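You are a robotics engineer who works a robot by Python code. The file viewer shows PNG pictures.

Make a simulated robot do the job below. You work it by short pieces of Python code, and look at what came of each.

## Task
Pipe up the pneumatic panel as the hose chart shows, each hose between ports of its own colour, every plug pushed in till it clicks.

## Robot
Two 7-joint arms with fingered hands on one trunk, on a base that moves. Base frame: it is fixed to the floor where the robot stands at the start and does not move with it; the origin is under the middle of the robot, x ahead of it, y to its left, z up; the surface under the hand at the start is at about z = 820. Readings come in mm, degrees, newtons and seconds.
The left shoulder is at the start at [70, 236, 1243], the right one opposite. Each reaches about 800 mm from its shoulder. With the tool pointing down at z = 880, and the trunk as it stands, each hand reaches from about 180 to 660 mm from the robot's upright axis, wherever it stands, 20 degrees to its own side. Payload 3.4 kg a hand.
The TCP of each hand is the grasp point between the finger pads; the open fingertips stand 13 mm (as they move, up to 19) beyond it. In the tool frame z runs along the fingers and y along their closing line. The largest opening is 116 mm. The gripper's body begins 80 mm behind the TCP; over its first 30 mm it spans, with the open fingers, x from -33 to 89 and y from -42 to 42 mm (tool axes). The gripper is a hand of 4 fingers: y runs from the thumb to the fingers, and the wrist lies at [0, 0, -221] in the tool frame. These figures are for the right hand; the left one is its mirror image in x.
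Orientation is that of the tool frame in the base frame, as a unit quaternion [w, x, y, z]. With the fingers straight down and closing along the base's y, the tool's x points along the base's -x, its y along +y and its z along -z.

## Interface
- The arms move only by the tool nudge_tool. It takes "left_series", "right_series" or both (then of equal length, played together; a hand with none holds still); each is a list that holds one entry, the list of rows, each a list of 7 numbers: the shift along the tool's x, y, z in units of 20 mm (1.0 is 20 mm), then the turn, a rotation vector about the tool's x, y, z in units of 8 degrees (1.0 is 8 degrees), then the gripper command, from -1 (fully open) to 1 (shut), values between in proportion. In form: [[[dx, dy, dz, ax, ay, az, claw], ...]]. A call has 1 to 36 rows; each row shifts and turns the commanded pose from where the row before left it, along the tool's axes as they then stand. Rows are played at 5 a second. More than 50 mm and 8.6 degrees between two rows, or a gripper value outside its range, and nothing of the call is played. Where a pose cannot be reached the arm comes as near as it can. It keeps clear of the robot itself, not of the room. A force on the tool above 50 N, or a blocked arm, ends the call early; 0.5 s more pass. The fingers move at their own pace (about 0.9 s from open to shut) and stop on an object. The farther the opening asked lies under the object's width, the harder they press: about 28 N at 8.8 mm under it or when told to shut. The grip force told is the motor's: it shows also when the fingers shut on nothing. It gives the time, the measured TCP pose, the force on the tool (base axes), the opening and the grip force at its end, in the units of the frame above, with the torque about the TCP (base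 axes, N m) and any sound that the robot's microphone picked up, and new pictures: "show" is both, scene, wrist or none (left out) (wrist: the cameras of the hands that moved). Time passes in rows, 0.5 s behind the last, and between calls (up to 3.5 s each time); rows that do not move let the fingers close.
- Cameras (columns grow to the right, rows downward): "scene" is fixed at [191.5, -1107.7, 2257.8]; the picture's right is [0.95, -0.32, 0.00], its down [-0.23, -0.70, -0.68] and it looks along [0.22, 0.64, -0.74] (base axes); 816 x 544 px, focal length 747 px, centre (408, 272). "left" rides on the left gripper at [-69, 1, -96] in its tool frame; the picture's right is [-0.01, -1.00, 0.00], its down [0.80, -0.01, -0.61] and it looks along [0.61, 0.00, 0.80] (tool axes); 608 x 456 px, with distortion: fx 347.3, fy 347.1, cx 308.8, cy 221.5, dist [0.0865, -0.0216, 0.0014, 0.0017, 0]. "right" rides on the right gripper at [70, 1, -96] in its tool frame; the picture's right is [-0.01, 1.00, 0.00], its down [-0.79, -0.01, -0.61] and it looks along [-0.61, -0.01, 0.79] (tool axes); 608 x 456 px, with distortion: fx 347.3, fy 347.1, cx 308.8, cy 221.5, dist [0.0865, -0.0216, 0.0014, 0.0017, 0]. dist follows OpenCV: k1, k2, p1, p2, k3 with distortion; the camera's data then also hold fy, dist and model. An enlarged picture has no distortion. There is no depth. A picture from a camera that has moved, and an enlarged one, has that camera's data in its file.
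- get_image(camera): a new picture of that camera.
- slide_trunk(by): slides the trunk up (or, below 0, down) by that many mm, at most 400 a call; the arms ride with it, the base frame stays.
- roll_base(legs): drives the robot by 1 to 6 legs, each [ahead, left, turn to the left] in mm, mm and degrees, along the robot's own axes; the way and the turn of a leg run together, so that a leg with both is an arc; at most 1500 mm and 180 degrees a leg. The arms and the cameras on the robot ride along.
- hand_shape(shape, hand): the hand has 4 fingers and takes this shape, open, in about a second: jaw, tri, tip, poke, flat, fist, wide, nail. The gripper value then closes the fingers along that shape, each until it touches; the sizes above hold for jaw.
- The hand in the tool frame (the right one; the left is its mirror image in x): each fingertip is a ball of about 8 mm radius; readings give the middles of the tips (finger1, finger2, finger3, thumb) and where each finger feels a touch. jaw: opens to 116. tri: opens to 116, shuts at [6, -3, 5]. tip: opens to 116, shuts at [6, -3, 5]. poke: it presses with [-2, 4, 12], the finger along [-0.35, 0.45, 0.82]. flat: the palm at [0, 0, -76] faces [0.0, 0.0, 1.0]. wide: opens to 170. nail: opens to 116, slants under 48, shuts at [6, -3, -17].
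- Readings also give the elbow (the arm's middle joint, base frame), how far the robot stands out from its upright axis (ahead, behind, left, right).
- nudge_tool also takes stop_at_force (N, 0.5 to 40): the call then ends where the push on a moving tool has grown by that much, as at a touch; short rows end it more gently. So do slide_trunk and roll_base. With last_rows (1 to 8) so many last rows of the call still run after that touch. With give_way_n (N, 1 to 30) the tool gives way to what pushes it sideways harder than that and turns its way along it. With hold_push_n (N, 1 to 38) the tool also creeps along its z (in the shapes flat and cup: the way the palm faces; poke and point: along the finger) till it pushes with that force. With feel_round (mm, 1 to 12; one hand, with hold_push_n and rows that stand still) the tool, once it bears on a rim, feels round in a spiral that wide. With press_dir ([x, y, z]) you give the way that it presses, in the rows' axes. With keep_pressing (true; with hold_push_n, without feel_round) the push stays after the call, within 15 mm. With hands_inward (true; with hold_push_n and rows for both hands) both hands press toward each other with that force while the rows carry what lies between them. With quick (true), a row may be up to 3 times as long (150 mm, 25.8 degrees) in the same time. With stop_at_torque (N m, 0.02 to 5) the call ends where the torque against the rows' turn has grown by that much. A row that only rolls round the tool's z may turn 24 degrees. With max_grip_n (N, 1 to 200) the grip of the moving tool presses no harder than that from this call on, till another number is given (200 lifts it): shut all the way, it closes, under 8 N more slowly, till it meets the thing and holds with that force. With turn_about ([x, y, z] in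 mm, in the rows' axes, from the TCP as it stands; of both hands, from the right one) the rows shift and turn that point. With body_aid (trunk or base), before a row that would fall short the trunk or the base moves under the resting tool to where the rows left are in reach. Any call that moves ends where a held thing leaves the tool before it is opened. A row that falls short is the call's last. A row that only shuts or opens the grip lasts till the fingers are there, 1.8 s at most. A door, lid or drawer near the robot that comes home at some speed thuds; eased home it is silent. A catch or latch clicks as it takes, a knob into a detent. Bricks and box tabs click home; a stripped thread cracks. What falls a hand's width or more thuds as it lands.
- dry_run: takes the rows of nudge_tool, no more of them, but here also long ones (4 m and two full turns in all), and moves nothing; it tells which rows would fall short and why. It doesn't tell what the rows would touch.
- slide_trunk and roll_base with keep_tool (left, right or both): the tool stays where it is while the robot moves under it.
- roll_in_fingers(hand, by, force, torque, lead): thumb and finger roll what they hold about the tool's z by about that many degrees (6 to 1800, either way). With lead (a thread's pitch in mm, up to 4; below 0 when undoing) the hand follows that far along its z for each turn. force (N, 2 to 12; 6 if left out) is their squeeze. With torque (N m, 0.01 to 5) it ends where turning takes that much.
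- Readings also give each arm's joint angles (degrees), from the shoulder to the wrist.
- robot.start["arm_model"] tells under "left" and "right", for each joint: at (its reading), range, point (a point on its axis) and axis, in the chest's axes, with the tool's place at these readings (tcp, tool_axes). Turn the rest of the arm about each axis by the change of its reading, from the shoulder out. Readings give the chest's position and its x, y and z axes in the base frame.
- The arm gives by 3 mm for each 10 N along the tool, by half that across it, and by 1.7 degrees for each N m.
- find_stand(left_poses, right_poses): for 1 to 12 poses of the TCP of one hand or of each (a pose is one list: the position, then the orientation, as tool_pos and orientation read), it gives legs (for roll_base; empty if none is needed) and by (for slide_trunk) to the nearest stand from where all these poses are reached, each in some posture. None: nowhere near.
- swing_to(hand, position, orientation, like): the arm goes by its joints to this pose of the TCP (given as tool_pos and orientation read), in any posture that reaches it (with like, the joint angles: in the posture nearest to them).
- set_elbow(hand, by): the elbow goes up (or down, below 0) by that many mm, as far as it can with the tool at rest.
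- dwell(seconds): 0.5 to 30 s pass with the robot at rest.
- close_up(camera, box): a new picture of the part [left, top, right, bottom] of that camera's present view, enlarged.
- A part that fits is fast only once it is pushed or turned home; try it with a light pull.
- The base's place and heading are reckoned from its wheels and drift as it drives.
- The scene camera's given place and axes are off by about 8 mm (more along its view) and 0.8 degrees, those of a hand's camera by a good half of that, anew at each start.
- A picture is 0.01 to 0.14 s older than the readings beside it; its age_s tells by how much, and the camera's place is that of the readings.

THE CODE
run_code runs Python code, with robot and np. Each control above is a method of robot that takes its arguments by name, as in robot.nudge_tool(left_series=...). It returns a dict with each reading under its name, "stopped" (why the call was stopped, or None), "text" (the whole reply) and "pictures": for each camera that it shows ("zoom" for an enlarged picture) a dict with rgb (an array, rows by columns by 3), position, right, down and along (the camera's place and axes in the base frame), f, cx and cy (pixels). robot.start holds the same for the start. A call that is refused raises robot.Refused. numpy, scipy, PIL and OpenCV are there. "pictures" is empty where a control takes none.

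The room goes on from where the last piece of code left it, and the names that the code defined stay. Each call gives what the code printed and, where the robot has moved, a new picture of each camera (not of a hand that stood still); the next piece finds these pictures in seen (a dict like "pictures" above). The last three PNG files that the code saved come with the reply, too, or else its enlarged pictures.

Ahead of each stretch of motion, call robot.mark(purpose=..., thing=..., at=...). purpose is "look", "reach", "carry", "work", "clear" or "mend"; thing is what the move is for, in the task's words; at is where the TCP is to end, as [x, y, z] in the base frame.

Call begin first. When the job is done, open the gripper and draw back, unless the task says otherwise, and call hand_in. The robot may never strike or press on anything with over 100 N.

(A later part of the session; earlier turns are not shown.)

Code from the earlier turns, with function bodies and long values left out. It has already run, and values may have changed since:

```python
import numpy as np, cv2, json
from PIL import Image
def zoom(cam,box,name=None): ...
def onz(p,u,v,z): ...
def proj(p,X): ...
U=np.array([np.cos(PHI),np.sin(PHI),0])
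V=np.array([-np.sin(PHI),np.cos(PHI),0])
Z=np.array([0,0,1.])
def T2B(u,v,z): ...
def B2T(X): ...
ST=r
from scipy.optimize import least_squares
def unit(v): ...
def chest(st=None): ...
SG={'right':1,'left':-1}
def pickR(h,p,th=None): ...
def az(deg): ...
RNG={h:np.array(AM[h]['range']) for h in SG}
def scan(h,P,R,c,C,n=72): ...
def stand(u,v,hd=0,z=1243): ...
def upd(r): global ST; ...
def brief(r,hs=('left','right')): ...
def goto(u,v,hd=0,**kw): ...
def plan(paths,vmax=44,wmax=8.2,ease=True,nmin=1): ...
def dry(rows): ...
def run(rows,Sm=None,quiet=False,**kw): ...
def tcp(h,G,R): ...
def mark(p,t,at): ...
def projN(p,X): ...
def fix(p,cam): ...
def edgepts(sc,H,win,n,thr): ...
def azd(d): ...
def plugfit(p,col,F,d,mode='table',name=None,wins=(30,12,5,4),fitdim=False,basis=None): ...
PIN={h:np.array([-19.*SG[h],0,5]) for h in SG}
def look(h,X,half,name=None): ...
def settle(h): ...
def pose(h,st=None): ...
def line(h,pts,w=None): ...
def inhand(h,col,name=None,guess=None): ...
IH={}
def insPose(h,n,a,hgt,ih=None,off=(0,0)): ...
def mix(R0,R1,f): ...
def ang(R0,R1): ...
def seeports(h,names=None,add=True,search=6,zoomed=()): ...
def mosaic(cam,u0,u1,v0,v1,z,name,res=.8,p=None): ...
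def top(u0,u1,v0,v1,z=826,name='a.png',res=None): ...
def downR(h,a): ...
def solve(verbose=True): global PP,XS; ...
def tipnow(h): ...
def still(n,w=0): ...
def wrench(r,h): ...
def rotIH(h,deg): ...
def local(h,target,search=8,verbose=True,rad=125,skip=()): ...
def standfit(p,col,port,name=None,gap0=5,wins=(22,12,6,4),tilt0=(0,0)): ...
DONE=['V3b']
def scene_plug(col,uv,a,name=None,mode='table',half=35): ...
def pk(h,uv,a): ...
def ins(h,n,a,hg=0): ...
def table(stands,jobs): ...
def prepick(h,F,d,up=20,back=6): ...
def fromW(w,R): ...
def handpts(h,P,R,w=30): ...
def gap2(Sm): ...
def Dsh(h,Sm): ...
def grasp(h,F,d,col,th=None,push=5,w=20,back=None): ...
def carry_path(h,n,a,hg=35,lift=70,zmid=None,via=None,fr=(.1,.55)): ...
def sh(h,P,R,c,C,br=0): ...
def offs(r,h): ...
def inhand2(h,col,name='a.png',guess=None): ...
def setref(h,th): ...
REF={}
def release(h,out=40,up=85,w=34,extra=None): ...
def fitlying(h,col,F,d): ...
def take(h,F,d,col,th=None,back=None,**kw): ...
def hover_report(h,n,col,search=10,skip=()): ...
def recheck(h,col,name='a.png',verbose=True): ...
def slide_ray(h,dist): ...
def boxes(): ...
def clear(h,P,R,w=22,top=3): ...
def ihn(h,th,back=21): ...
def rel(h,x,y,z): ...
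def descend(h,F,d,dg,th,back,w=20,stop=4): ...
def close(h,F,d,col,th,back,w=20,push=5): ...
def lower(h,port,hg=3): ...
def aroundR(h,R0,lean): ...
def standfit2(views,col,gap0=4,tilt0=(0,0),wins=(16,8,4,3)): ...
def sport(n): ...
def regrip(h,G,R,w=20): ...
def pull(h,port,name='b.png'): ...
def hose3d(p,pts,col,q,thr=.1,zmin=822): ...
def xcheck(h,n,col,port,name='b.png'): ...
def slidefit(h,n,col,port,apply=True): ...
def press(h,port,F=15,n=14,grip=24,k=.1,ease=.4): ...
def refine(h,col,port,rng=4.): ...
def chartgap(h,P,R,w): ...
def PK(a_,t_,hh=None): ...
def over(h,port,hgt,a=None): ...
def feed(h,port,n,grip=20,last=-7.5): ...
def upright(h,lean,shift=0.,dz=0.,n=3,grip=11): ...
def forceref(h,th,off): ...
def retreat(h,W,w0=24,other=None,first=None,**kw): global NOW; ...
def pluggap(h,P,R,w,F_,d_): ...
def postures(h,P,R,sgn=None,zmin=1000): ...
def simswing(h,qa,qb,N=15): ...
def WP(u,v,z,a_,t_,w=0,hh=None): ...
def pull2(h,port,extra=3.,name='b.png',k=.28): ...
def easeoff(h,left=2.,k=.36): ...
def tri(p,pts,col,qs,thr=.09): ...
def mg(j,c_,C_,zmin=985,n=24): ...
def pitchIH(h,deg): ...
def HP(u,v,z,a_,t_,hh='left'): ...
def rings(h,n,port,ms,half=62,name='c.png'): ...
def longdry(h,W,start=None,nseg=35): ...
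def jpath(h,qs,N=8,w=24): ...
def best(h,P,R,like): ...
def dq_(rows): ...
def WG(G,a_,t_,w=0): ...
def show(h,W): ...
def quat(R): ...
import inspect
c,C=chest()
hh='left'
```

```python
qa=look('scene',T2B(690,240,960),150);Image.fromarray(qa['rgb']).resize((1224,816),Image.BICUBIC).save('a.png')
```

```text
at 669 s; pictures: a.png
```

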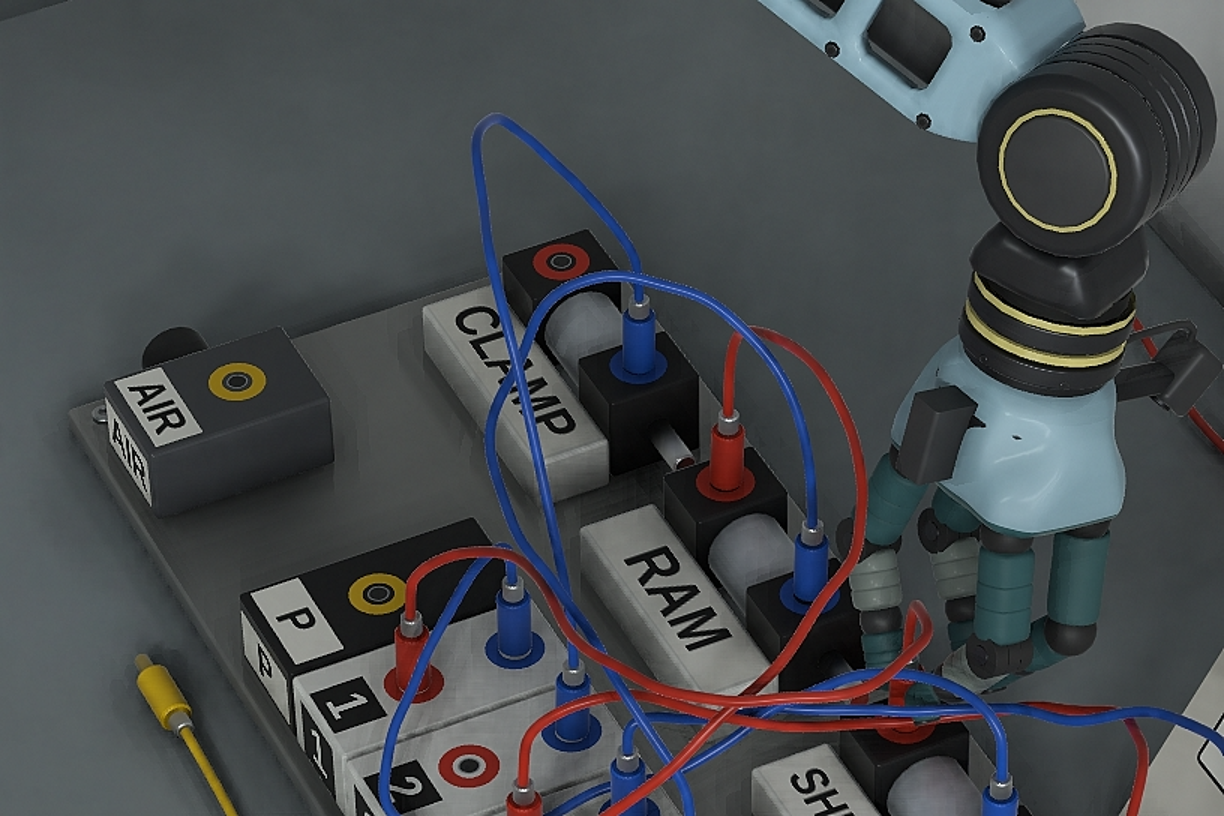

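```python
def hosefit(q,pix,n0,n1,sc=1.5,N=28,L=414,init=None):
    pix=np.array(pix,float)/sc;seg=np.r_[0,np.cumsum(np.linalg.norm(np.diff(pix,axis=0),axis=1))];t=np.linspace(0,seg[-1],400)
    cur=np.c_[np.interp(t,seg,pix[:,0]),np.interp(t,seg,pix[:,1])]
    A=sport(n0)+34*Z;B=sport(n1)+34*Z;ds=L/N
    f_=np.linspace(0,1,N+1)[1:-1];X0=A+(B-A)*((1-np.cos(np.pi*f_))/2)[:,None]+Z*(150*np.sin(np.pi*f_))[:,None]
    if init is not None:X0=X0+init*np.sin(np.pi*f_)[:,None]
    def res(x,wi):
        X=np.vstack([A-ds*Z,A,x.reshape(-1,3),B,B-ds*Z]);u_,v_=projN(q,X[1:-1]);p=np.c_[u_,v_]
        pd_=np.vstack([p[:-1]*(1-a)+p[1:]*a for a in(0,.25,.5,.75)])
        d1=np.linalg.norm(p[:,None]-cur[None],axis=2).min(1);d2=np.linalg.norm(pix[:,None]-pd_[None],axis=2).min(1)
        return np.r_[d1*wi,d2*wi,(np.linalg.norm(np.diff(X[1:-1],axis=0),axis=1)-ds)*5,np.diff(X,2,axis=0).ravel()*.6]
    x=X0.ravel()
    for wi in(.03,.3):x=least_squares(res,x,args=(wi,),max_nfev=60).x
    return np.vstack([A,x.reshape(-1,3),B])
HS={}
HS['CLb']=hosefit(qa,[(638,295),(635,250),(600,205),(545,152),(500,118),(478,140),(480,200),(505,310),(535,440),(560,560),(572,665)],'CLb','V2b')
HS['RAMb']=hosefit(qa,[(811,520),(808,450),(780,370),(720,305),(630,276),(560,295),(520,355),(492,440),(510,520),(570,605),(640,720),(685,790)],'RAMb','V4b')
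HS['RAMr']=hosefit(qa,[(728,410),(732,350),(760,330),(810,362),(852,430),(860,530),(825,600),(760,685),(680,765),(620,810)],'RAMr','V4r',init=60*U)
for k,X in HS.items():print(k,[B2T(x).round().astype(int).tolist() for x in X[::2]])
```

```text
CLb [[756, 357, 903], [752, 355, 932], [739, 353, 959], [723, 350, 983], [706, 343, 1007], [691, 332, 1029], [674, 313, 1045], [659, 289, 1051], [649, 262, 1047], [643, 236, 1033], [640, 214, 1013], [639, 198, 989], [639, 187, 961], [640, 182, 932], [641, 180, 903]]
RAMb [[755, 206, 903], [754, 208, 933], [750, 214, 961], [739, 222, 988], [721, 229, 1009], [696, 232, 1026], [668, 227, 1034], [643, 213, 1032], [623, 194, 1022], [612, 171, 1008], [613, 145, 993], [620, 122, 976], [628, 103, 955], [637, 89, 931], [640, 80, 903]]
RAMr [[755, 278, 903], [754, 272, 932], [751, 257, 957], [748, 237, 978], [744, 211, 993], [741, 184, 1004], [737, 156, 1011], [729, 127, 1013], [716, 101, 1010], [697, 80, 1003], [673, 69, 990], [650, 66, 972], [630, 71, 951], [612, 79, 929], [598, 81, 903]]
at 669 s; pictures: none, as the robot has not moved
```

```python
def segd(X,a,b):
    t=np.clip((X-a)@(b-a)/((b-a)@(b-a)),0,1);return np.linalg.norm(X-(a+t[:,None]*(b-a)),axis=1).min()
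def archgap(hh,P,R,E=None,w=24,keys=None):
    X=np.vstack([HS[k] for k in(keys or HS)]);Hp,rad=handpts(hh,P,R,w)
    g=(np.linalg.norm(X[:,None]-Hp[None],axis=2)-rad[None]).min()-2
    return int(g),(int(segd(X,E,P-221*R[:,2])-48) if E is not None else None)
for a_ in(-72,):
    j=HP(961,174,828.5,a_,75)
    for st in[(279,229,-18,1200),(279,229,-18,1170),(279,229,-18,1140),(330,300,-25,1230),(330,380,-35,1245)]:
        c_,C_=stand(*st);o,D=scan(*j,c_,C_,36);print(st,int(D))
        for b in o:
            if b[1][4]>0 and b[1][5]<0 and b[0]>15:print('   mg %d'%b[0],b[1].round(),'elbow',B2T(b[2]).round(),archgap('left',j[1],j[2],b[2]))
```

```text
(279, 229, -18, 1200) 560
   mg 34 [ 41.  24. -39.  41. 129. -48. -11.] elbow [ 626.  465. 1020.] (88, 21)
   mg 23 [ 43.  27. -49.  41. 141. -45. -14.] elbow [ 633.  472. 1029.] (88, 26)
   mg 16 [ 43.  -6.  47.  41.  43. -75. -13.] elbow [ 610.  362. 1013.] (88, -31)
   mg 19 [ 40.  -3.  37.  41.  52. -73. -11.] elbow [ 607.  373. 1007.] (88, -26)
   mg 22 [ 38.  -0.  28.  41.  61. -70.  -9.] elbow [ 606.  385. 1002.] (88, -19)
   mg 26 [ 37.   3.  19.  41.  70. -67.  -7.] elbow [605. 397. 999.] (88, -14)
   mg 29 [ 36.   7.  10.  41.  79. -64.  -6.] elbow [606. 410. 998.] (88, -7)
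   mg 33 [ 36.  10.   0.  41.  88. -60.  -6.] elbow [608. 423. 999.] (88, -1)
   mg 36 [ 36.  14.  -9.  41.  98. -57.  -6.] elbow [ 611.  435. 1002.] (88, 4)
   mg 39 [ 37.  18. -19.  41. 108. -54.  -7.] elbow [ 616.  446. 1006.] (88, 10)
   mg 39 [ 38.  21. -28.  41. 118. -51.  -9.] elbow [ 621.  456. 1013.] (88, 16)
(279, 229, -18, 1170) 545
   mg 35 [ 40.  29. -41.  51. 128. -44.  -4.] elbow [625. 488. 995.] (88, 27)
   mg 23 [ 44.  32. -52.  51. 140. -41.  -8.] elbow [ 633.  496. 1007.] (88, 32)
   mg 18 [ 38.  -5.  33.  51.  53. -75.  -3.] elbow [597. 367. 969.] (88, -30)
   mg 22 [ 35.  -1.  24.  51.  62. -71.  -1.] elbow [596. 384. 963.] (88, -22)
   mg 26 [ 34.   3.  15.  51.  70. -68.   1.] elbow [596. 400. 960.] (88, -14)
   mg 30 [ 33.   8.   7.  51.  79. -64.   2.] elbow [598. 417. 960.] (88, -6)
   mg 35 [ 33.  12.  -2.  51.  88. -60.   3.] elbow [601. 434. 962.] (88, 0)
   mg 39 [ 33.  17. -11.  51.  97. -56.   2.] elbow [605. 450. 967.] (88, 8)
   mg 44 [ 35.  21. -21.  51. 107. -51.   1.] elbow [611. 465. 974.] (88, 15)
   mg 47 [ 37.  25. -31.  51. 117. -48.  -1.] elbow [618. 477. 983.] (88, 21)
(279, 229, -18, 1140) 531
   mg 37 [ 41.  33. -43.  59. 127. -42.   3.] elbow [626. 505. 973.] (88, 32)
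   mg 24 [ 45.  37. -54.  59. 140. -38.  -2.] elbow [635. 514. 989.] (88, 38)
   mg 17 [ 36.  -5.  30.  59.  54. -77.   3.] elbow [592. 365. 935.] (88, -32)
   mg 22 [ 34.  -1.  21.  59.  62. -73.   6.] elbow [591. 385. 929.] (88, -23)
   mg 27 [ 33.   4.  13.  59.  70. -68.   8.] elbow [592. 405. 927.] (88, -14)
   mg 32 [ 32.   9.   4.  59.  78. -64.   9.] elbow [595. 425. 927.] (88, -5)
   mg 37 [ 32.  15.  -4.  59.  87. -59.  10.] elbow [599. 444. 931.] (88, 3)
   mg 42 [ 33.  20. -13.  59.  96. -55.  10.] elbow [604. 463. 937.] (88, 11)
   mg 47 [ 34.  24. -22.  59. 105. -50.   9.] elbow [610. 479. 947.] (88, 19)
   mg 48 [ 37.  29. -32.  59. 116. -46.   6.] elbow [618. 494. 959.] (88, 26)
(330, 300, -25, 1230) 525
   mg 33 [ 26.  30. -37.  62. 131. -32. -10.] elbow [ 663.  539. 1019.] (88, 52)
   mg 18 [ 30.  34. -48.  62. 145. -29. -17.] elbow [ 676.  548. 1033.] (88, 58)
   mg 17 [ 22.  -6.  25.  62.  64. -64.  -4.] elbow [604. 416. 987.] (88, -5)
   mg 22 [ 20.  -1.  16.  62.  72. -60.  -2.] elbow [606. 437. 983.] (88, 3)
   mg 27 [ 19.   4.   8.  62.  80. -55.  -1.] elbow [611. 458. 982.] (88, 12)
   mg 32 [ 18.  10.  -1.  62.  88. -50.  -0.] elbow [618. 478. 984.] (88, 21)
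   mg 37 [ 19.  15.  -9.  62.  97. -45.  -0.] elbow [627. 496. 989.] (88, 30)
   mg 43 [ 20.  20. -18.  62. 107. -41.  -2.] elbow [638. 513. 997.] (88, 38)
   mg 46 [ 22.  25. -27.  62. 118. -36.  -5.] elbow [ 650.  528. 1007.] (88, 46)
(330, 380, -35, 1245) 525
   mg 27 [ 22.  30. -35.  61. 137. -25. -15.] elbow [ 691.  567. 1029.] (88, 65)
   mg 17 [ 20.  -6.  27.  61.  66. -56.  -5.] elbow [614. 454. 997.] (88, 12)
   mg 22 [ 18.  -1.  19.  61.  74. -52.  -3.] elbow [620. 474. 994.] (88, 21)
   mg 27 [ 17.   5.  10.  61.  81. -47.  -2.] elbow [627. 494. 993.] (88, 29)
   mg 32 [ 16.  10.   2.  61.  90. -42.  -1.] elbow [637. 513. 995.] (88, 38)
   mg 38 [ 16.  15.  -7.  61.  99. -37.  -2.] elbow [ 648.  530. 1000.] (88, 46)
   mg 43 [ 17.  20. -15.  61. 109. -33.  -4.] elbow [ 662.  545. 1007.] (88, 53)
   mg 42 [ 19.  25. -25.  61. 122. -28.  -8.] elbow [ 676.  558. 1017.] (88, 59)
at 669 s; pictures: none, as the robot has not moved
```

```python
print(ST['trunk travel left (down, up)'],ST['stands out'],ST['left_elbow'],ST['right_elbow'])
q=fix(zoom('scene',[110,40,410,300]),'scene');im=cv2.resize(q['rgb'],None,fx=1.5,fy=1.5,interpolation=cv2.INTER_CUBIC)
c,C=chest()
for dx in(-80,0,80):
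  for dz in(100,0,-100,-200,-300,-400):
    X=c+C@np.array([dx,-130,dz]);u_,v_=proj(q,X);cv2.circle(im,(int(u_*1.5),int(v_*1.5)),3,(255,0,255),-1);cv2.putText(im,'%d,%d'%(dx,dz),(int(u_*1.5)+4,int(v_*1.5)),0,.4,(255,255,0),1)
Image.fromarray(im).save('a.png')
```

```text
[-829.0, 111.0] [611.0, 263.0, 327.0, 674.0] [617.0, 458.3, 1215.0] [128.0, -213.0, 1296.8]
at 669 s; pictures: a.png
```

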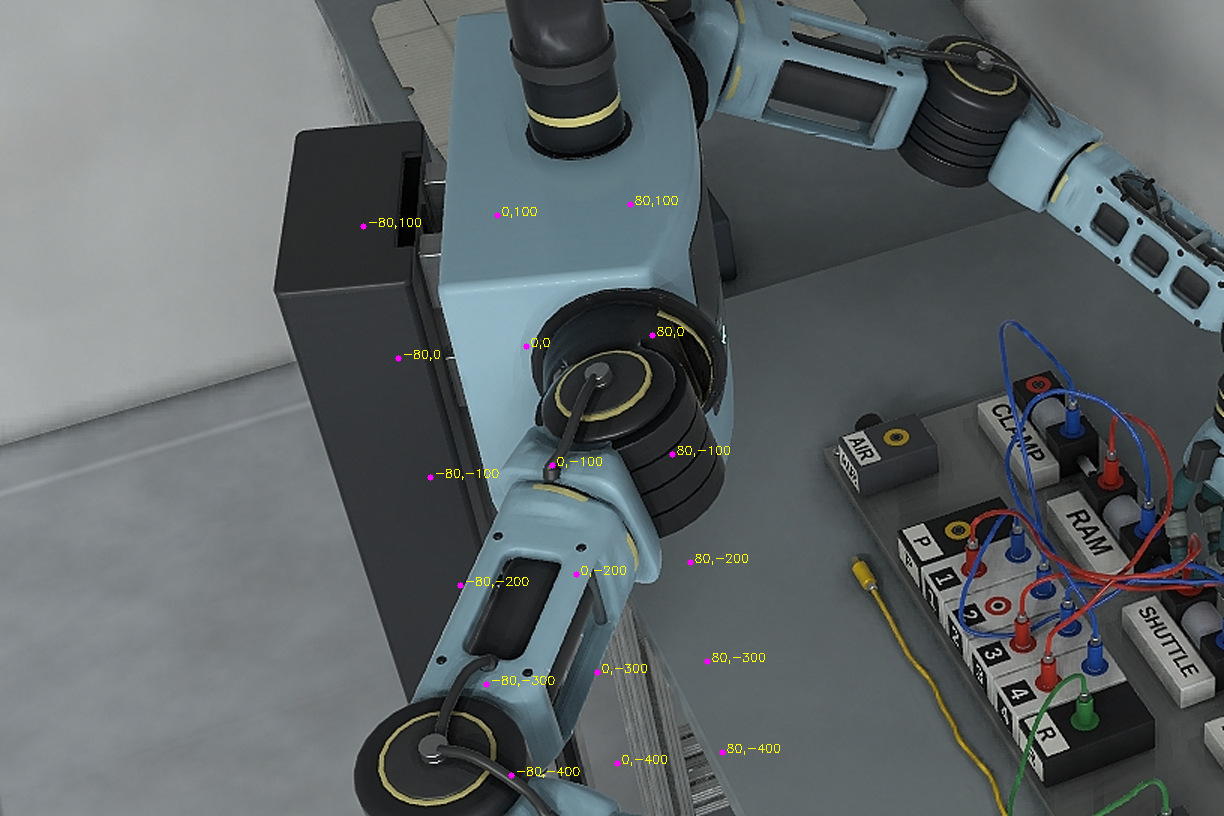

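```python
h='left';P,R=pose(h);G=P+R@PIN[h];print(B2T(G),azd(R[:,0]*SG[h]),np.degrees(np.arccos(-R[2,2])))
first=[(P+3*U+10*Z,R,26),(P+18*U+3*V+45*Z,R,28)]
W=[WP(810,140,985,0,-8,28),WP(870,175,1025,-25,15,28),WP(920,200,1035,-52,45,27),WP(950,195,1022,-70,72,26),WP(954,193,1018,-72,75,26)]
rows,Sm=retreat(h,W,w0=22,first=first)
print(dq_(rows))
for p_,r_,w_ in zip(*Sm[h]):print(B2T(p_+r_@PIN[h]).round(),B2T(p_-221*r_[:,2]).round(),archgap(h,p_,r_,None,w_,('RAMb','RAMr'))[0],chartgap(h,p_,r_,w_),clear(h,p_,r_,w_,1)[0][:2])
```

```text
[751.  123.5 886.2] 8.303718134474513 16.362008648891642
left D 437 547 clear [(15, 'wall'), (19, 'wall')]
gap 618
every row is in reach
[751. 123. 886.] [ 831.  142. 1098.] 19 (np.float64(55.9), 27, np.float64(24.1), 33) (-2, 'plugSHr')
[758. 124. 908.] [ 838.  143. 1120.] 20 (np.float64(73.0), 27, np.float64(24.2), 33) (1, 'plugSHr')
[778. 129. 945.] [ 851.  143. 1160.] 30 (np.float64(109.1), 27, np.float64(21.4), 33) (34, 'chart')
[803. 137. 978.] [ 859.  141. 1197.] 51 (np.float64(144.2), 27, np.float64(16.2), 33) (28, 'chart')
[822. 146. 996.] [ 858.  146. 1219.] 73 (np.float64(166.3), 27, np.float64(14.8), 33) (27, 'chart')
[ 838.  155. 1008.] [ 853.  157. 1234.] 89 (np.float64(183.0), 27, np.float64(17.2), 33) (28, 'chart')
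[ 851.  163. 1016.] [ 846.  169. 1243.] 96 (np.float64(194.9), 9, np.float64(21.8), 33) (71, 'wall')
[ 863.  171. 1023.] [ 838.  183. 1248.] 101 (np.float64(203.1), 9, np.float64(27.6), 33) (73, 'wall')
[ 875.  178. 1027.] [ 831.  202. 1248.] 104 (np.float64(209.5), 9, np.float64(34.4), 33) (75, 'wall')
[ 886.  184. 1030.] [ 827.  228. 1245.] 108 (np.float64(215.7), 9, np.float64(43.6), 33) (78, 'wall')
[ 896.  191. 1033.] [ 825.  254. 1239.] 112 (np.float64(221.4), 9, np.float64(53.6), 32) (71, 'wall')
[ 905.  196. 1035.] [ 825.  279. 1230.] 116 (np.float64(225.8), 9, np.float64(62.7), 32) (63, 'wall')
[ 914.  199. 1035.] [ 827.  302. 1218.] 119 (np.float64(228.2), 9, np.float64(70.2), 31) (55, 'wall')
[ 923.  200. 1034.] [ 833.  324. 1201.] 123 (np.float64(228.2), 9, np.float64(75.5), 30) (48, 'wall')
[ 930.  199. 1032.] [ 842.  346. 1180.] 126 (np.float64(226.8), 9, np.float64(80.0), 29) (41, 'wall')
[ 937.  198. 1029.] [ 853.  366. 1156.] 130 (np.float64(224.1), 9, np.float64(84.1), 28) (34, 'wall')
[ 945.  196. 1025.] [ 867.  382. 1130.] 134 (np.float64(220.4), 9, np.float64(88.1), 27) (27, 'wall')
[ 950.  195. 1022.] [ 880.  392. 1108.] 138 (np.float64(217.0), 9, np.float64(91.5), 27) (21, 'wall')
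[ 954.  193. 1018.] [ 888.  396. 1095.] 141 (np.float64(213.2), 9, np.float64(93.0), 27) (17, 'wall')
at 669 s; pictures: scene
```

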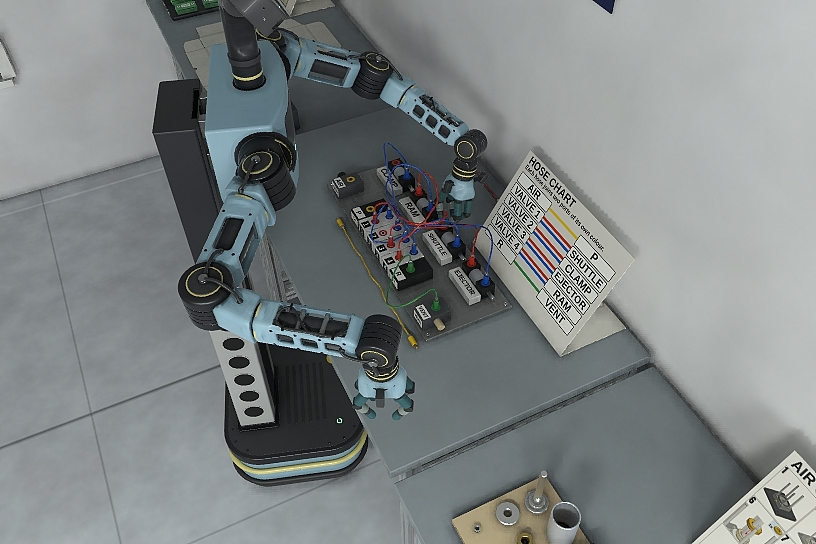

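```python
W=[WP(808,146,985,0,-8,28),WP(865,180,1025,-25,15,28),WP(910,204,1035,-52,45,27),WP(936,200,1022,-70,72,26),WP(940,198,1018,-72,75,26)]
rows,Sm=retreat(h,W,w0=22,first=first)
print(min(chartgap(h,p_,r_,w_)[2] for p_,r_,w_ in zip(*Sm[h])))
mark('clear','seated red plug at SHUTTLE',Sm[h][0][4])
if dry(rows):
    r=run({h:rows[h][:5]},quiet=True) if False else None
    mark('reach','last red hose plug',Sm[h][0][-1])
    r=run(rows,Sm)
    print(B2T(np.array(r['left_elbow'])))
look('scene',PP['SHr']+15*Z,40,'b.png');
```

```text
left D 427 547 clear [(29, 'wall'), (31, 'chart')]
gap 618
19.1
19 rows; every row is in reach
t 674.0 stopped: None
  left T [ 941.9  197.6 1038.5] F [-0.3, 0.1, -0.1] M [0.0, 0.0, -0.02] w 25.8 g 0.0 q [40.1, 45.0, -51.8, 71.0, 139.3, -35.2, 1.3]
  * left joints allow a turn about the tool's z of : [180.0, -180.0]
  err left [ 3.4 -0.5  0.8] 0.4
[ 622.   555.7 1171.3]
at 674 s; pictures: scene, left, b.png
```

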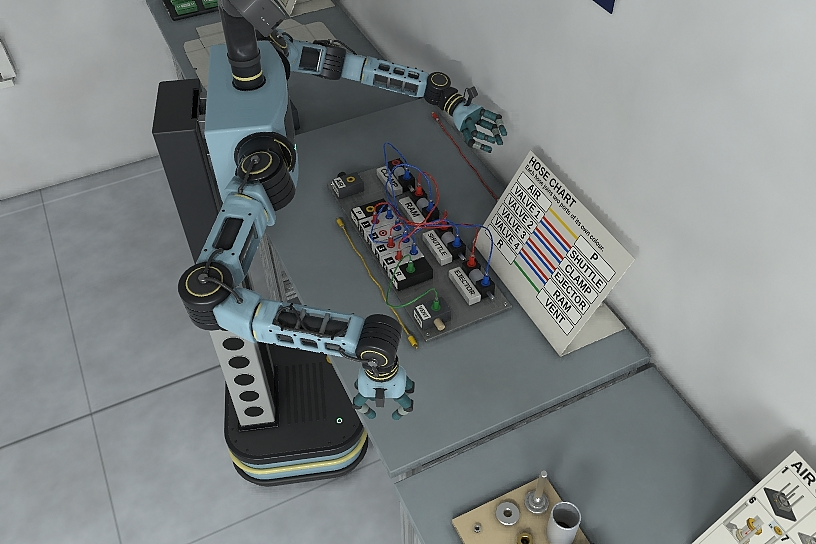

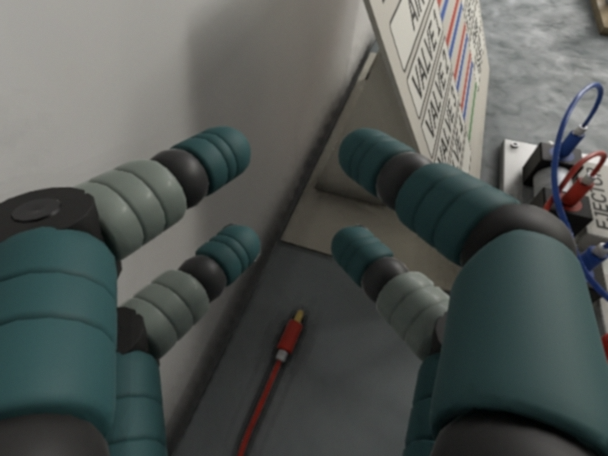

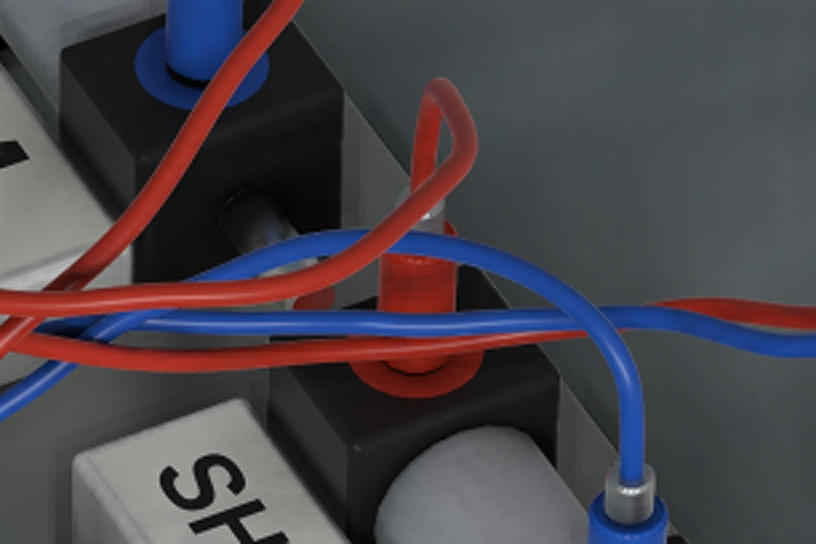

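```python
p=fix(seen['left'],'left')
for x,y in[(172,455),(215,365),(250,295),(270,255),(283,240)]:print((x,y),B2T(onz(p,x,y,820)))
col='r';F=onz(p,298,321,826);d=az(-94);print(B2T(F))
F,d=fitlying(h,col,F,d)
look(h,T2B(990,170,822),70,'b.png');top(800,1040,100,740,name='c.png');
```

```text
(172, 455) [1014.9  271.1  820. ]
(215, 365) [1014.7  208.2  820. ]
(250, 295) [1013.1  141.8  820. ]
(270, 255) [1011.9   94.3  820. ]
(283, 240) [1005.8   72.3  820. ]
[960.3 153.6 826. ]
  table [961.4 155.8 826. ] -94.2 (104, 37)
  free5 [961.4 156.  826.7] -94.4 pitch 1.3 (103, 41)
  free  [961.3 156.2 827.1] -94.2 (103, 40)
at 674 s; pictures: a.png, b.png, c.png
```

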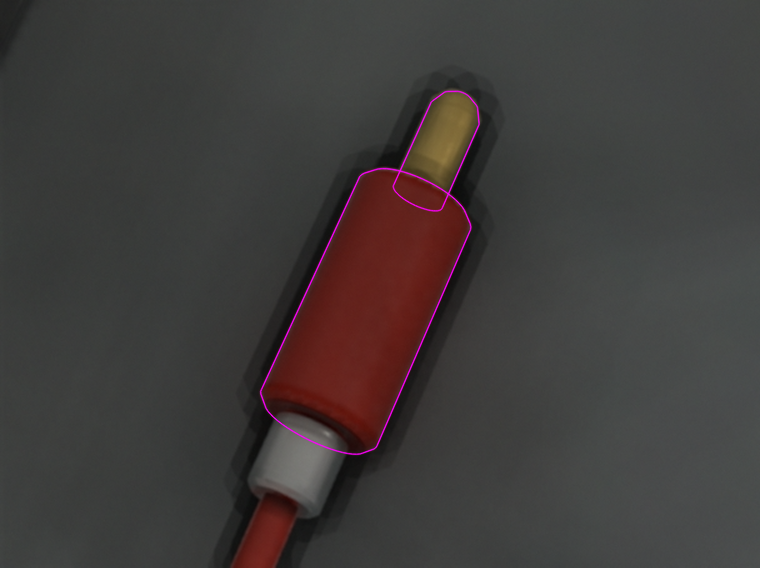

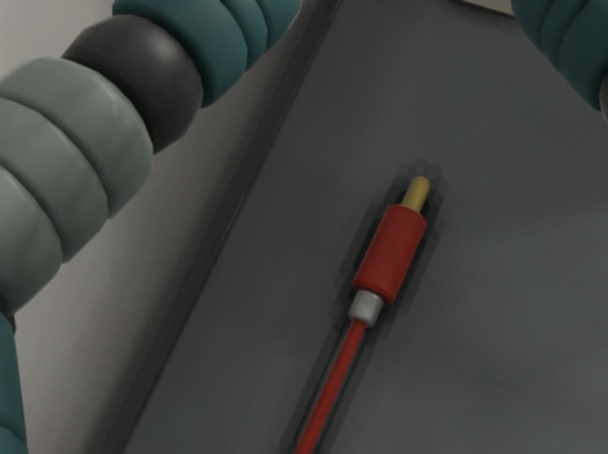

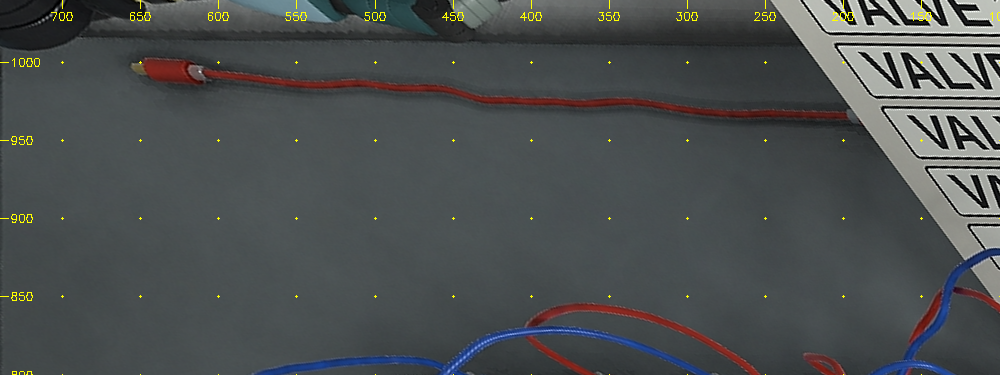

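```python
P,R=pose(h);mark('reach','last red hose plug',P-148*Z)
r=upd(robot.slide_trunk(by=-148));brief(r,['left','right']);c,C=chest()
P,R=pose(h);print(B2T(P+R@PIN[h]),B2T(np.array(r['left_elbow'])),archgap(h,P,R,np.array(r['left_elbow'])))
F,d=fitlying(h,col,F,d)
p=fix(robot.get_image(camera='left')['pictures']['left'],'left');Image.fromarray(p['rgb']).resize((1216,912)).save('b.png')
```

```text
t 676.5 stopped: None
  left T [942.  197.3 890.1] F [-0.7, -0.2, 0.4] M [0.05, 0.0, -0.02] w 25.8 g 0.1 q [40.2, 44.9, -52.1, 70.6, 140.0, -35.2, 0.6]
  right T [ 328.6 -423.7  921. ] F [-0.2, -0.4, 0.3] M [0.04, 0.0, 0.06] w 29.2 g 0.0 q [101.5, 118.1, -101.5, 96.9, 89.3, -90.1, -9.0]
[942.5 196.6 869.8] [ 620.2  554.5 1027.4] (79, 60)
  table [960.4 154.6 826.8] -94.1 (96, 30)
  free5 [961.1 152.7 824.2] -94.4 pitch 1.2 (101, 34)
  free  [961.1 152.7 824.3] -94.1 (98, 33)
at 676 s; pictures: scene, right, left, a.png, b.png
```

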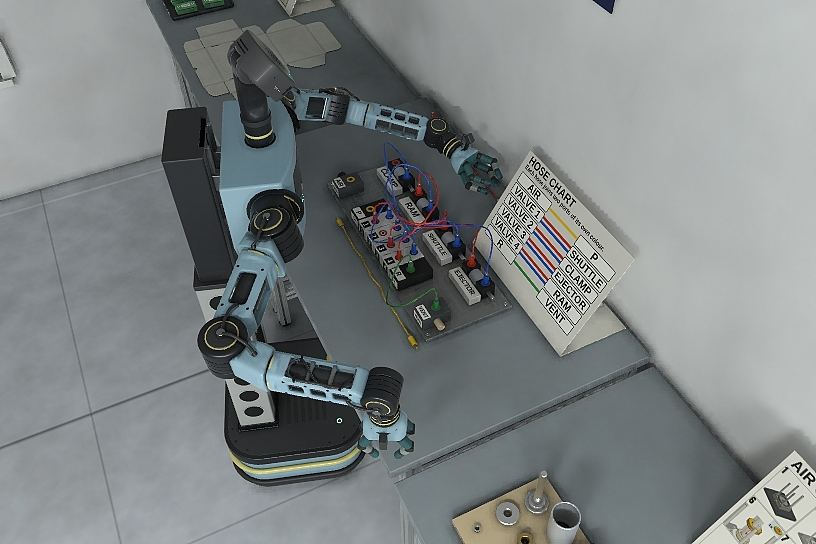

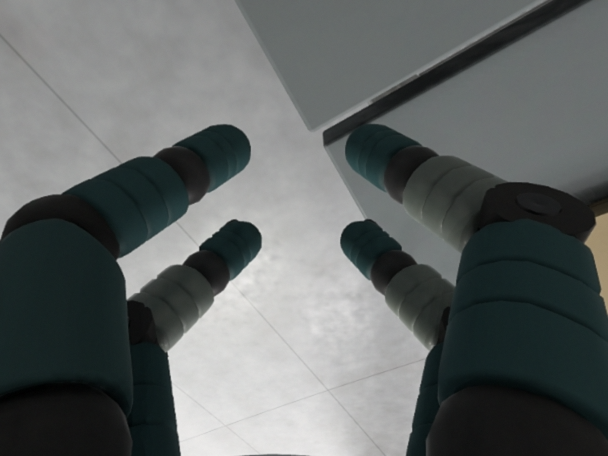

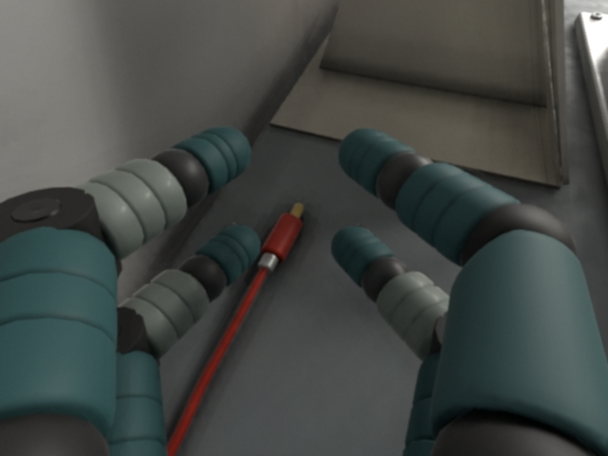

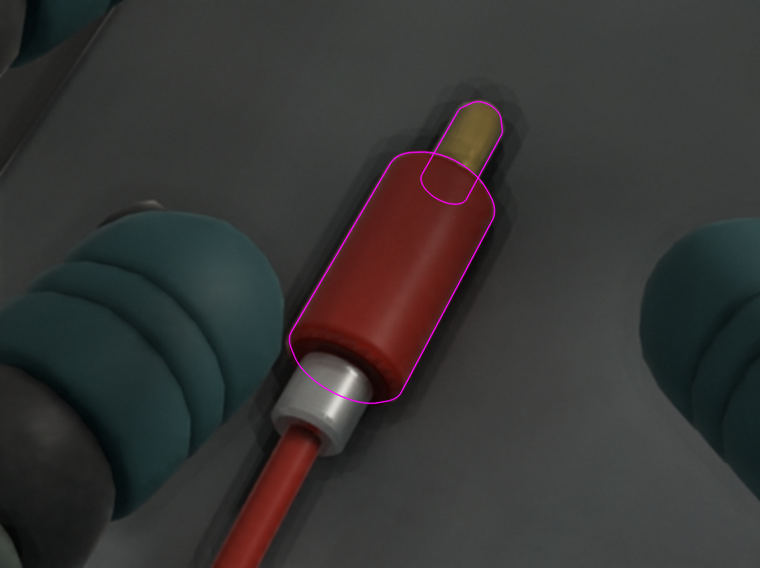

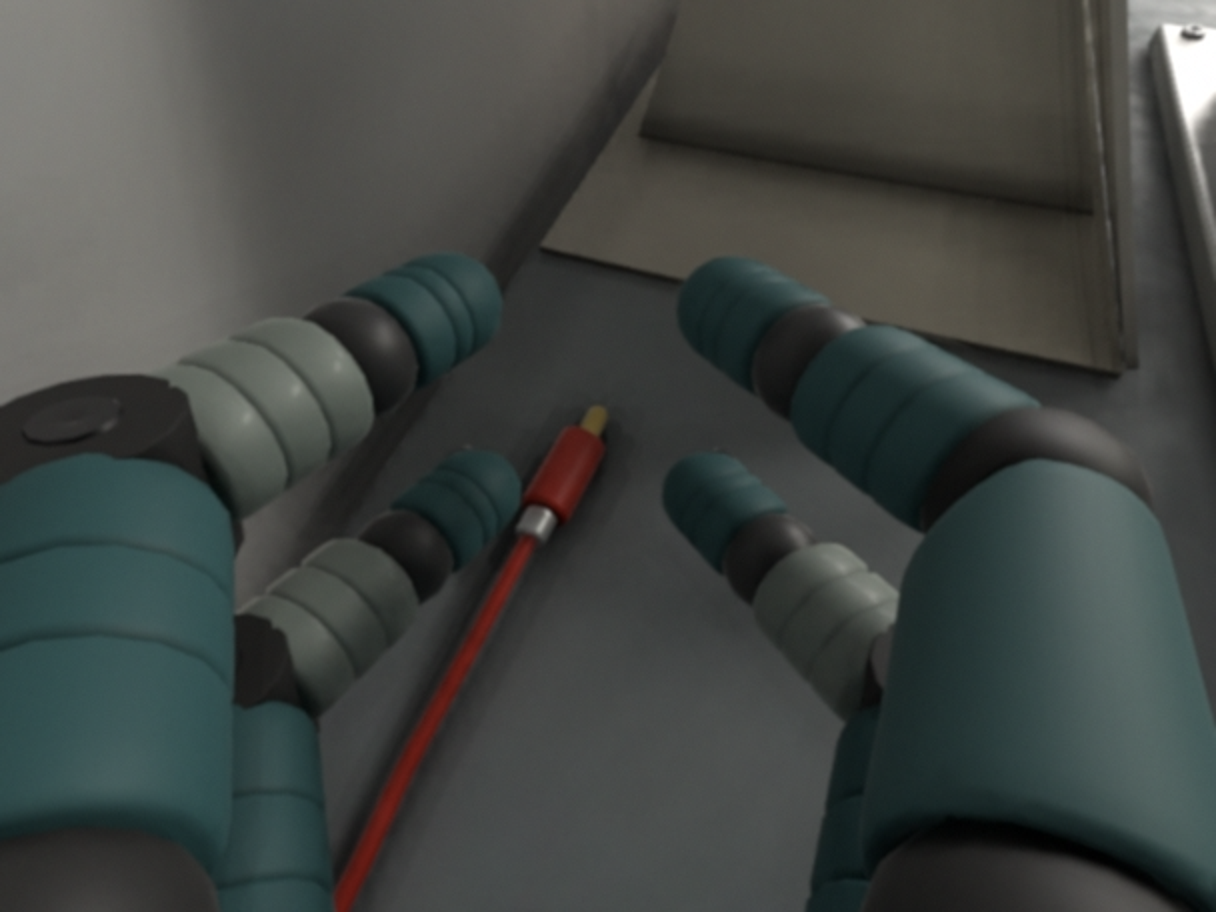

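```python
th=np.radians(75);dg=az(-75)
Rp=pickR(h,dg,th);G=F-18*unit(d*[1,1,0]);print(B2T(F),clear(h,tcp(h,G+2.5*Z,Rp),Rp,22,2))
mark('reach','last red hose plug',tcp(h,G,Rp))
r=descend(h,F,d,dg,th,18,w=20)
F2,d2=fitlying(h,col,F,d);print(B2T(F2),r['left_joint angles'])
```

```text
[960.9 153.3 825. ] [(9, 'wall', 0), (85, 'CL', 52)]
  pinch err [ 0.2 -0.8 -0.7] [-0.3, -0.2, -0.6] [0.0, 0.05, -0.01] None None
  table [961.8 154.1 825. ] -93.8 (70, 30)
  free5 [962.5 151.  821.4] -95.0 pitch 2.8 (82, 33)
  free  [962.5 151.2 821.5] -94.3 (77, 24)
[962.3 152.  822.5] [44.9, 29.7, -50.1, 45.5, 139.6, -47.2, -10.3]
at 679 s; pictures: scene, left, a.png
```

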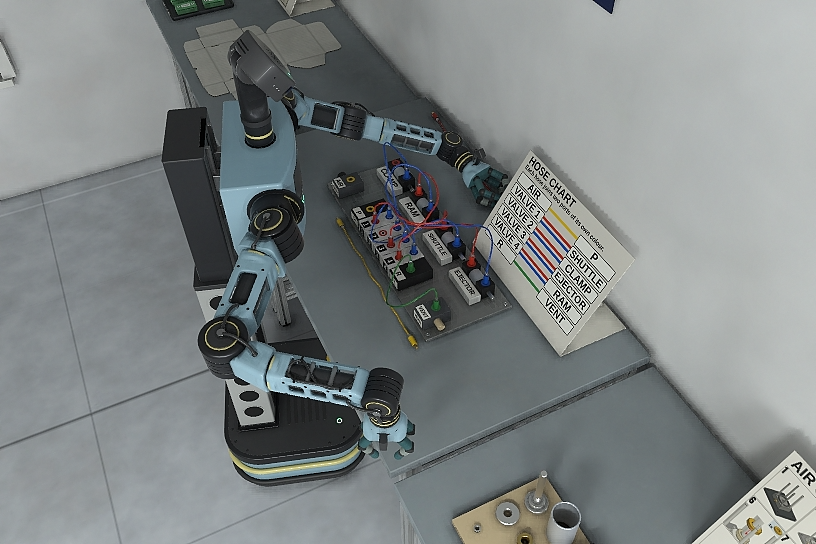

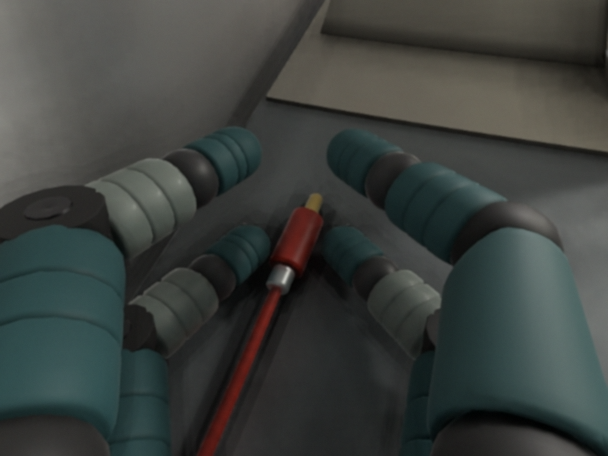

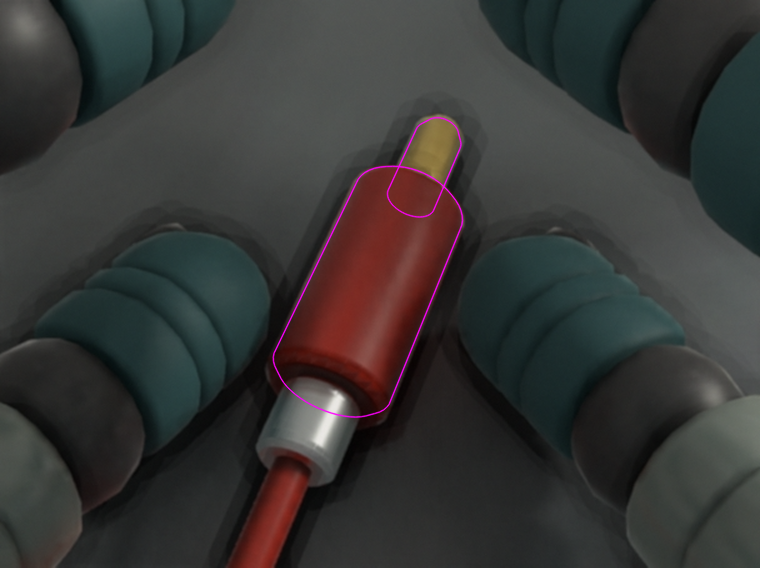

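```python
F=T2B(961.6,153.4,824.8)
r=close(h,F,d,col,th,18,w=20,push=6)
print(IH[h],REF[h])
```

```text
t 681.7 stopped: None
  left T [960.7 170.8 846.9] F [0.8, 0.1, 6.5] M [-0.05, 0.0, -0.02] w 2.4 g 11.6 q [45.1, 28.9, -49.7, 43.9, 139.6, -47.9, -11.2]
  * left_mean force : [0.36, 0.39, 5.12]
  * left_touch : [None, [20.0, 8.0, 5.0], [20.0, -8.3, 7.9], None]
  * right_mean force : [0.1, 0.01, -0.15]
  * left joints allow a turn about the tool's z of : [160.0, -190.0]
  touch offset -1.0 -> axis offset -3.2 (toward camera +), z 6.5, sep 11.9
  pinch [963.5 170.2 825.8] behind by lying fit 16.8, above axis 1.0 [[-19.5, 5.7, 3.3], [19.2, 11.7, 4.6], [19.4, -12.1, 4.9], [-18.9, -5.3, 3.0]]
in hand F [16.4 -2.4 23.5] theta 73.4 yaw -9.1 pinch behind 18.6 off-axis [-2.6 -0.5 -0.9] (59, 32)
  ref [16.7 -2.4 24. ] theta 74.2 offset -3.0 behind 19.0
(array([16.7, -2.4, 24. ]), array([-0.3, -0.2,  1. ])) (array([16.7, -2.4, 24. ]), array([-0.3, -0.2,  1. ]))
at 682 s; pictures: scene, left, a.png
```

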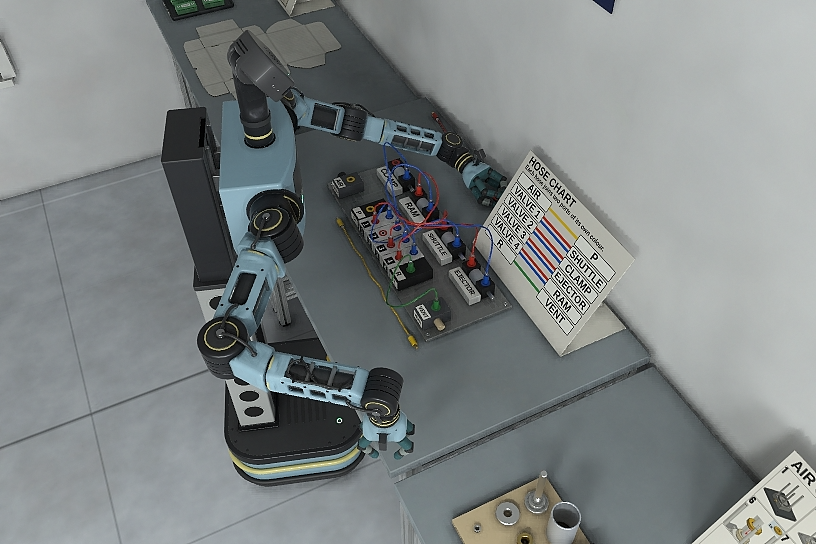

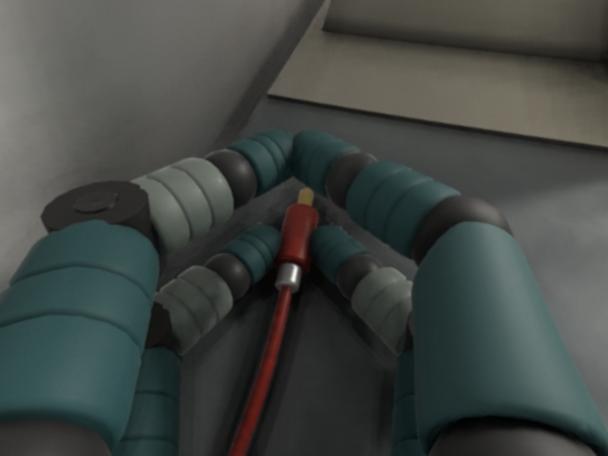

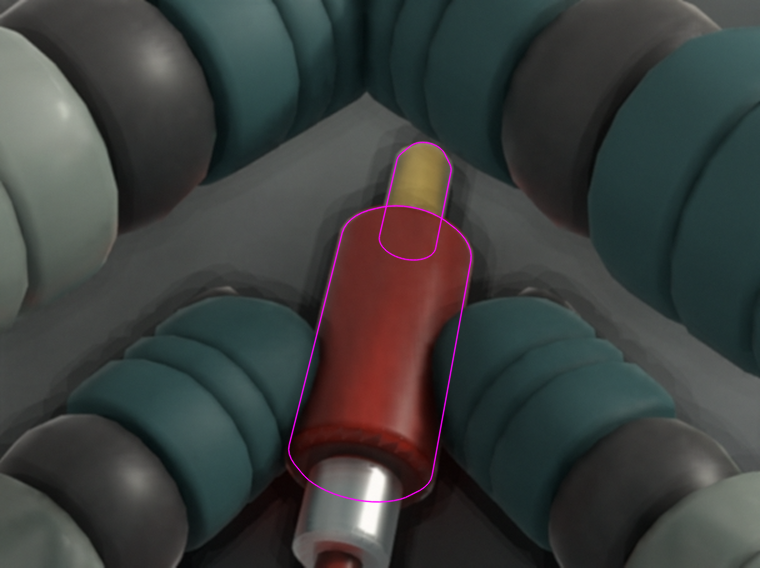

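```python
P,R=pose(h);mark('carry','red hose plug to CLAMP red',insPose(h,'CLr',0,38)[0])
rows,Sm=line(h,[(P+8*Z-1*U,R,0),(P+20*Z-8*U+5*V,R,0),(P+28*Z-22*U+18*V,R,0),(P+30*Z-28*U+26*V,R,0)])
r=run(rows,Sm);offs(r,h)
recheck(h,col,'a.png');print(IH[h])
```

```text
t 683.1 stopped: None
  left T [932.4 196.5 874.1] F [0.0, -0.3, -0.4] M [0.03, 0.0, -0.03] w 2.4 g 12.5 q [38.1, 41.9, -48.8, 66.2, 138.8, -41.0, -2.9]
  * left_touch : [None, [18.8, 7.5, 3.8], [17.7, -6.4, 6.3], None]
  * left joints allow a turn about the tool's z of : [180.0, -180.0]
  err left [-0.3  0.5 -0.7] 0.2
  touch offset 0.8 -> axis offset 1.8 (toward camera +), z 5.0, sep 11.9
  recheck: pitch -0.8 lateral -0.1 yaw 0.8 axial -0.0 61 32
(array([16.5, -2.3, 23.9]), array([-0.3, -0.1,  0.9]))
at 683 s; pictures: scene, left, a.png
```

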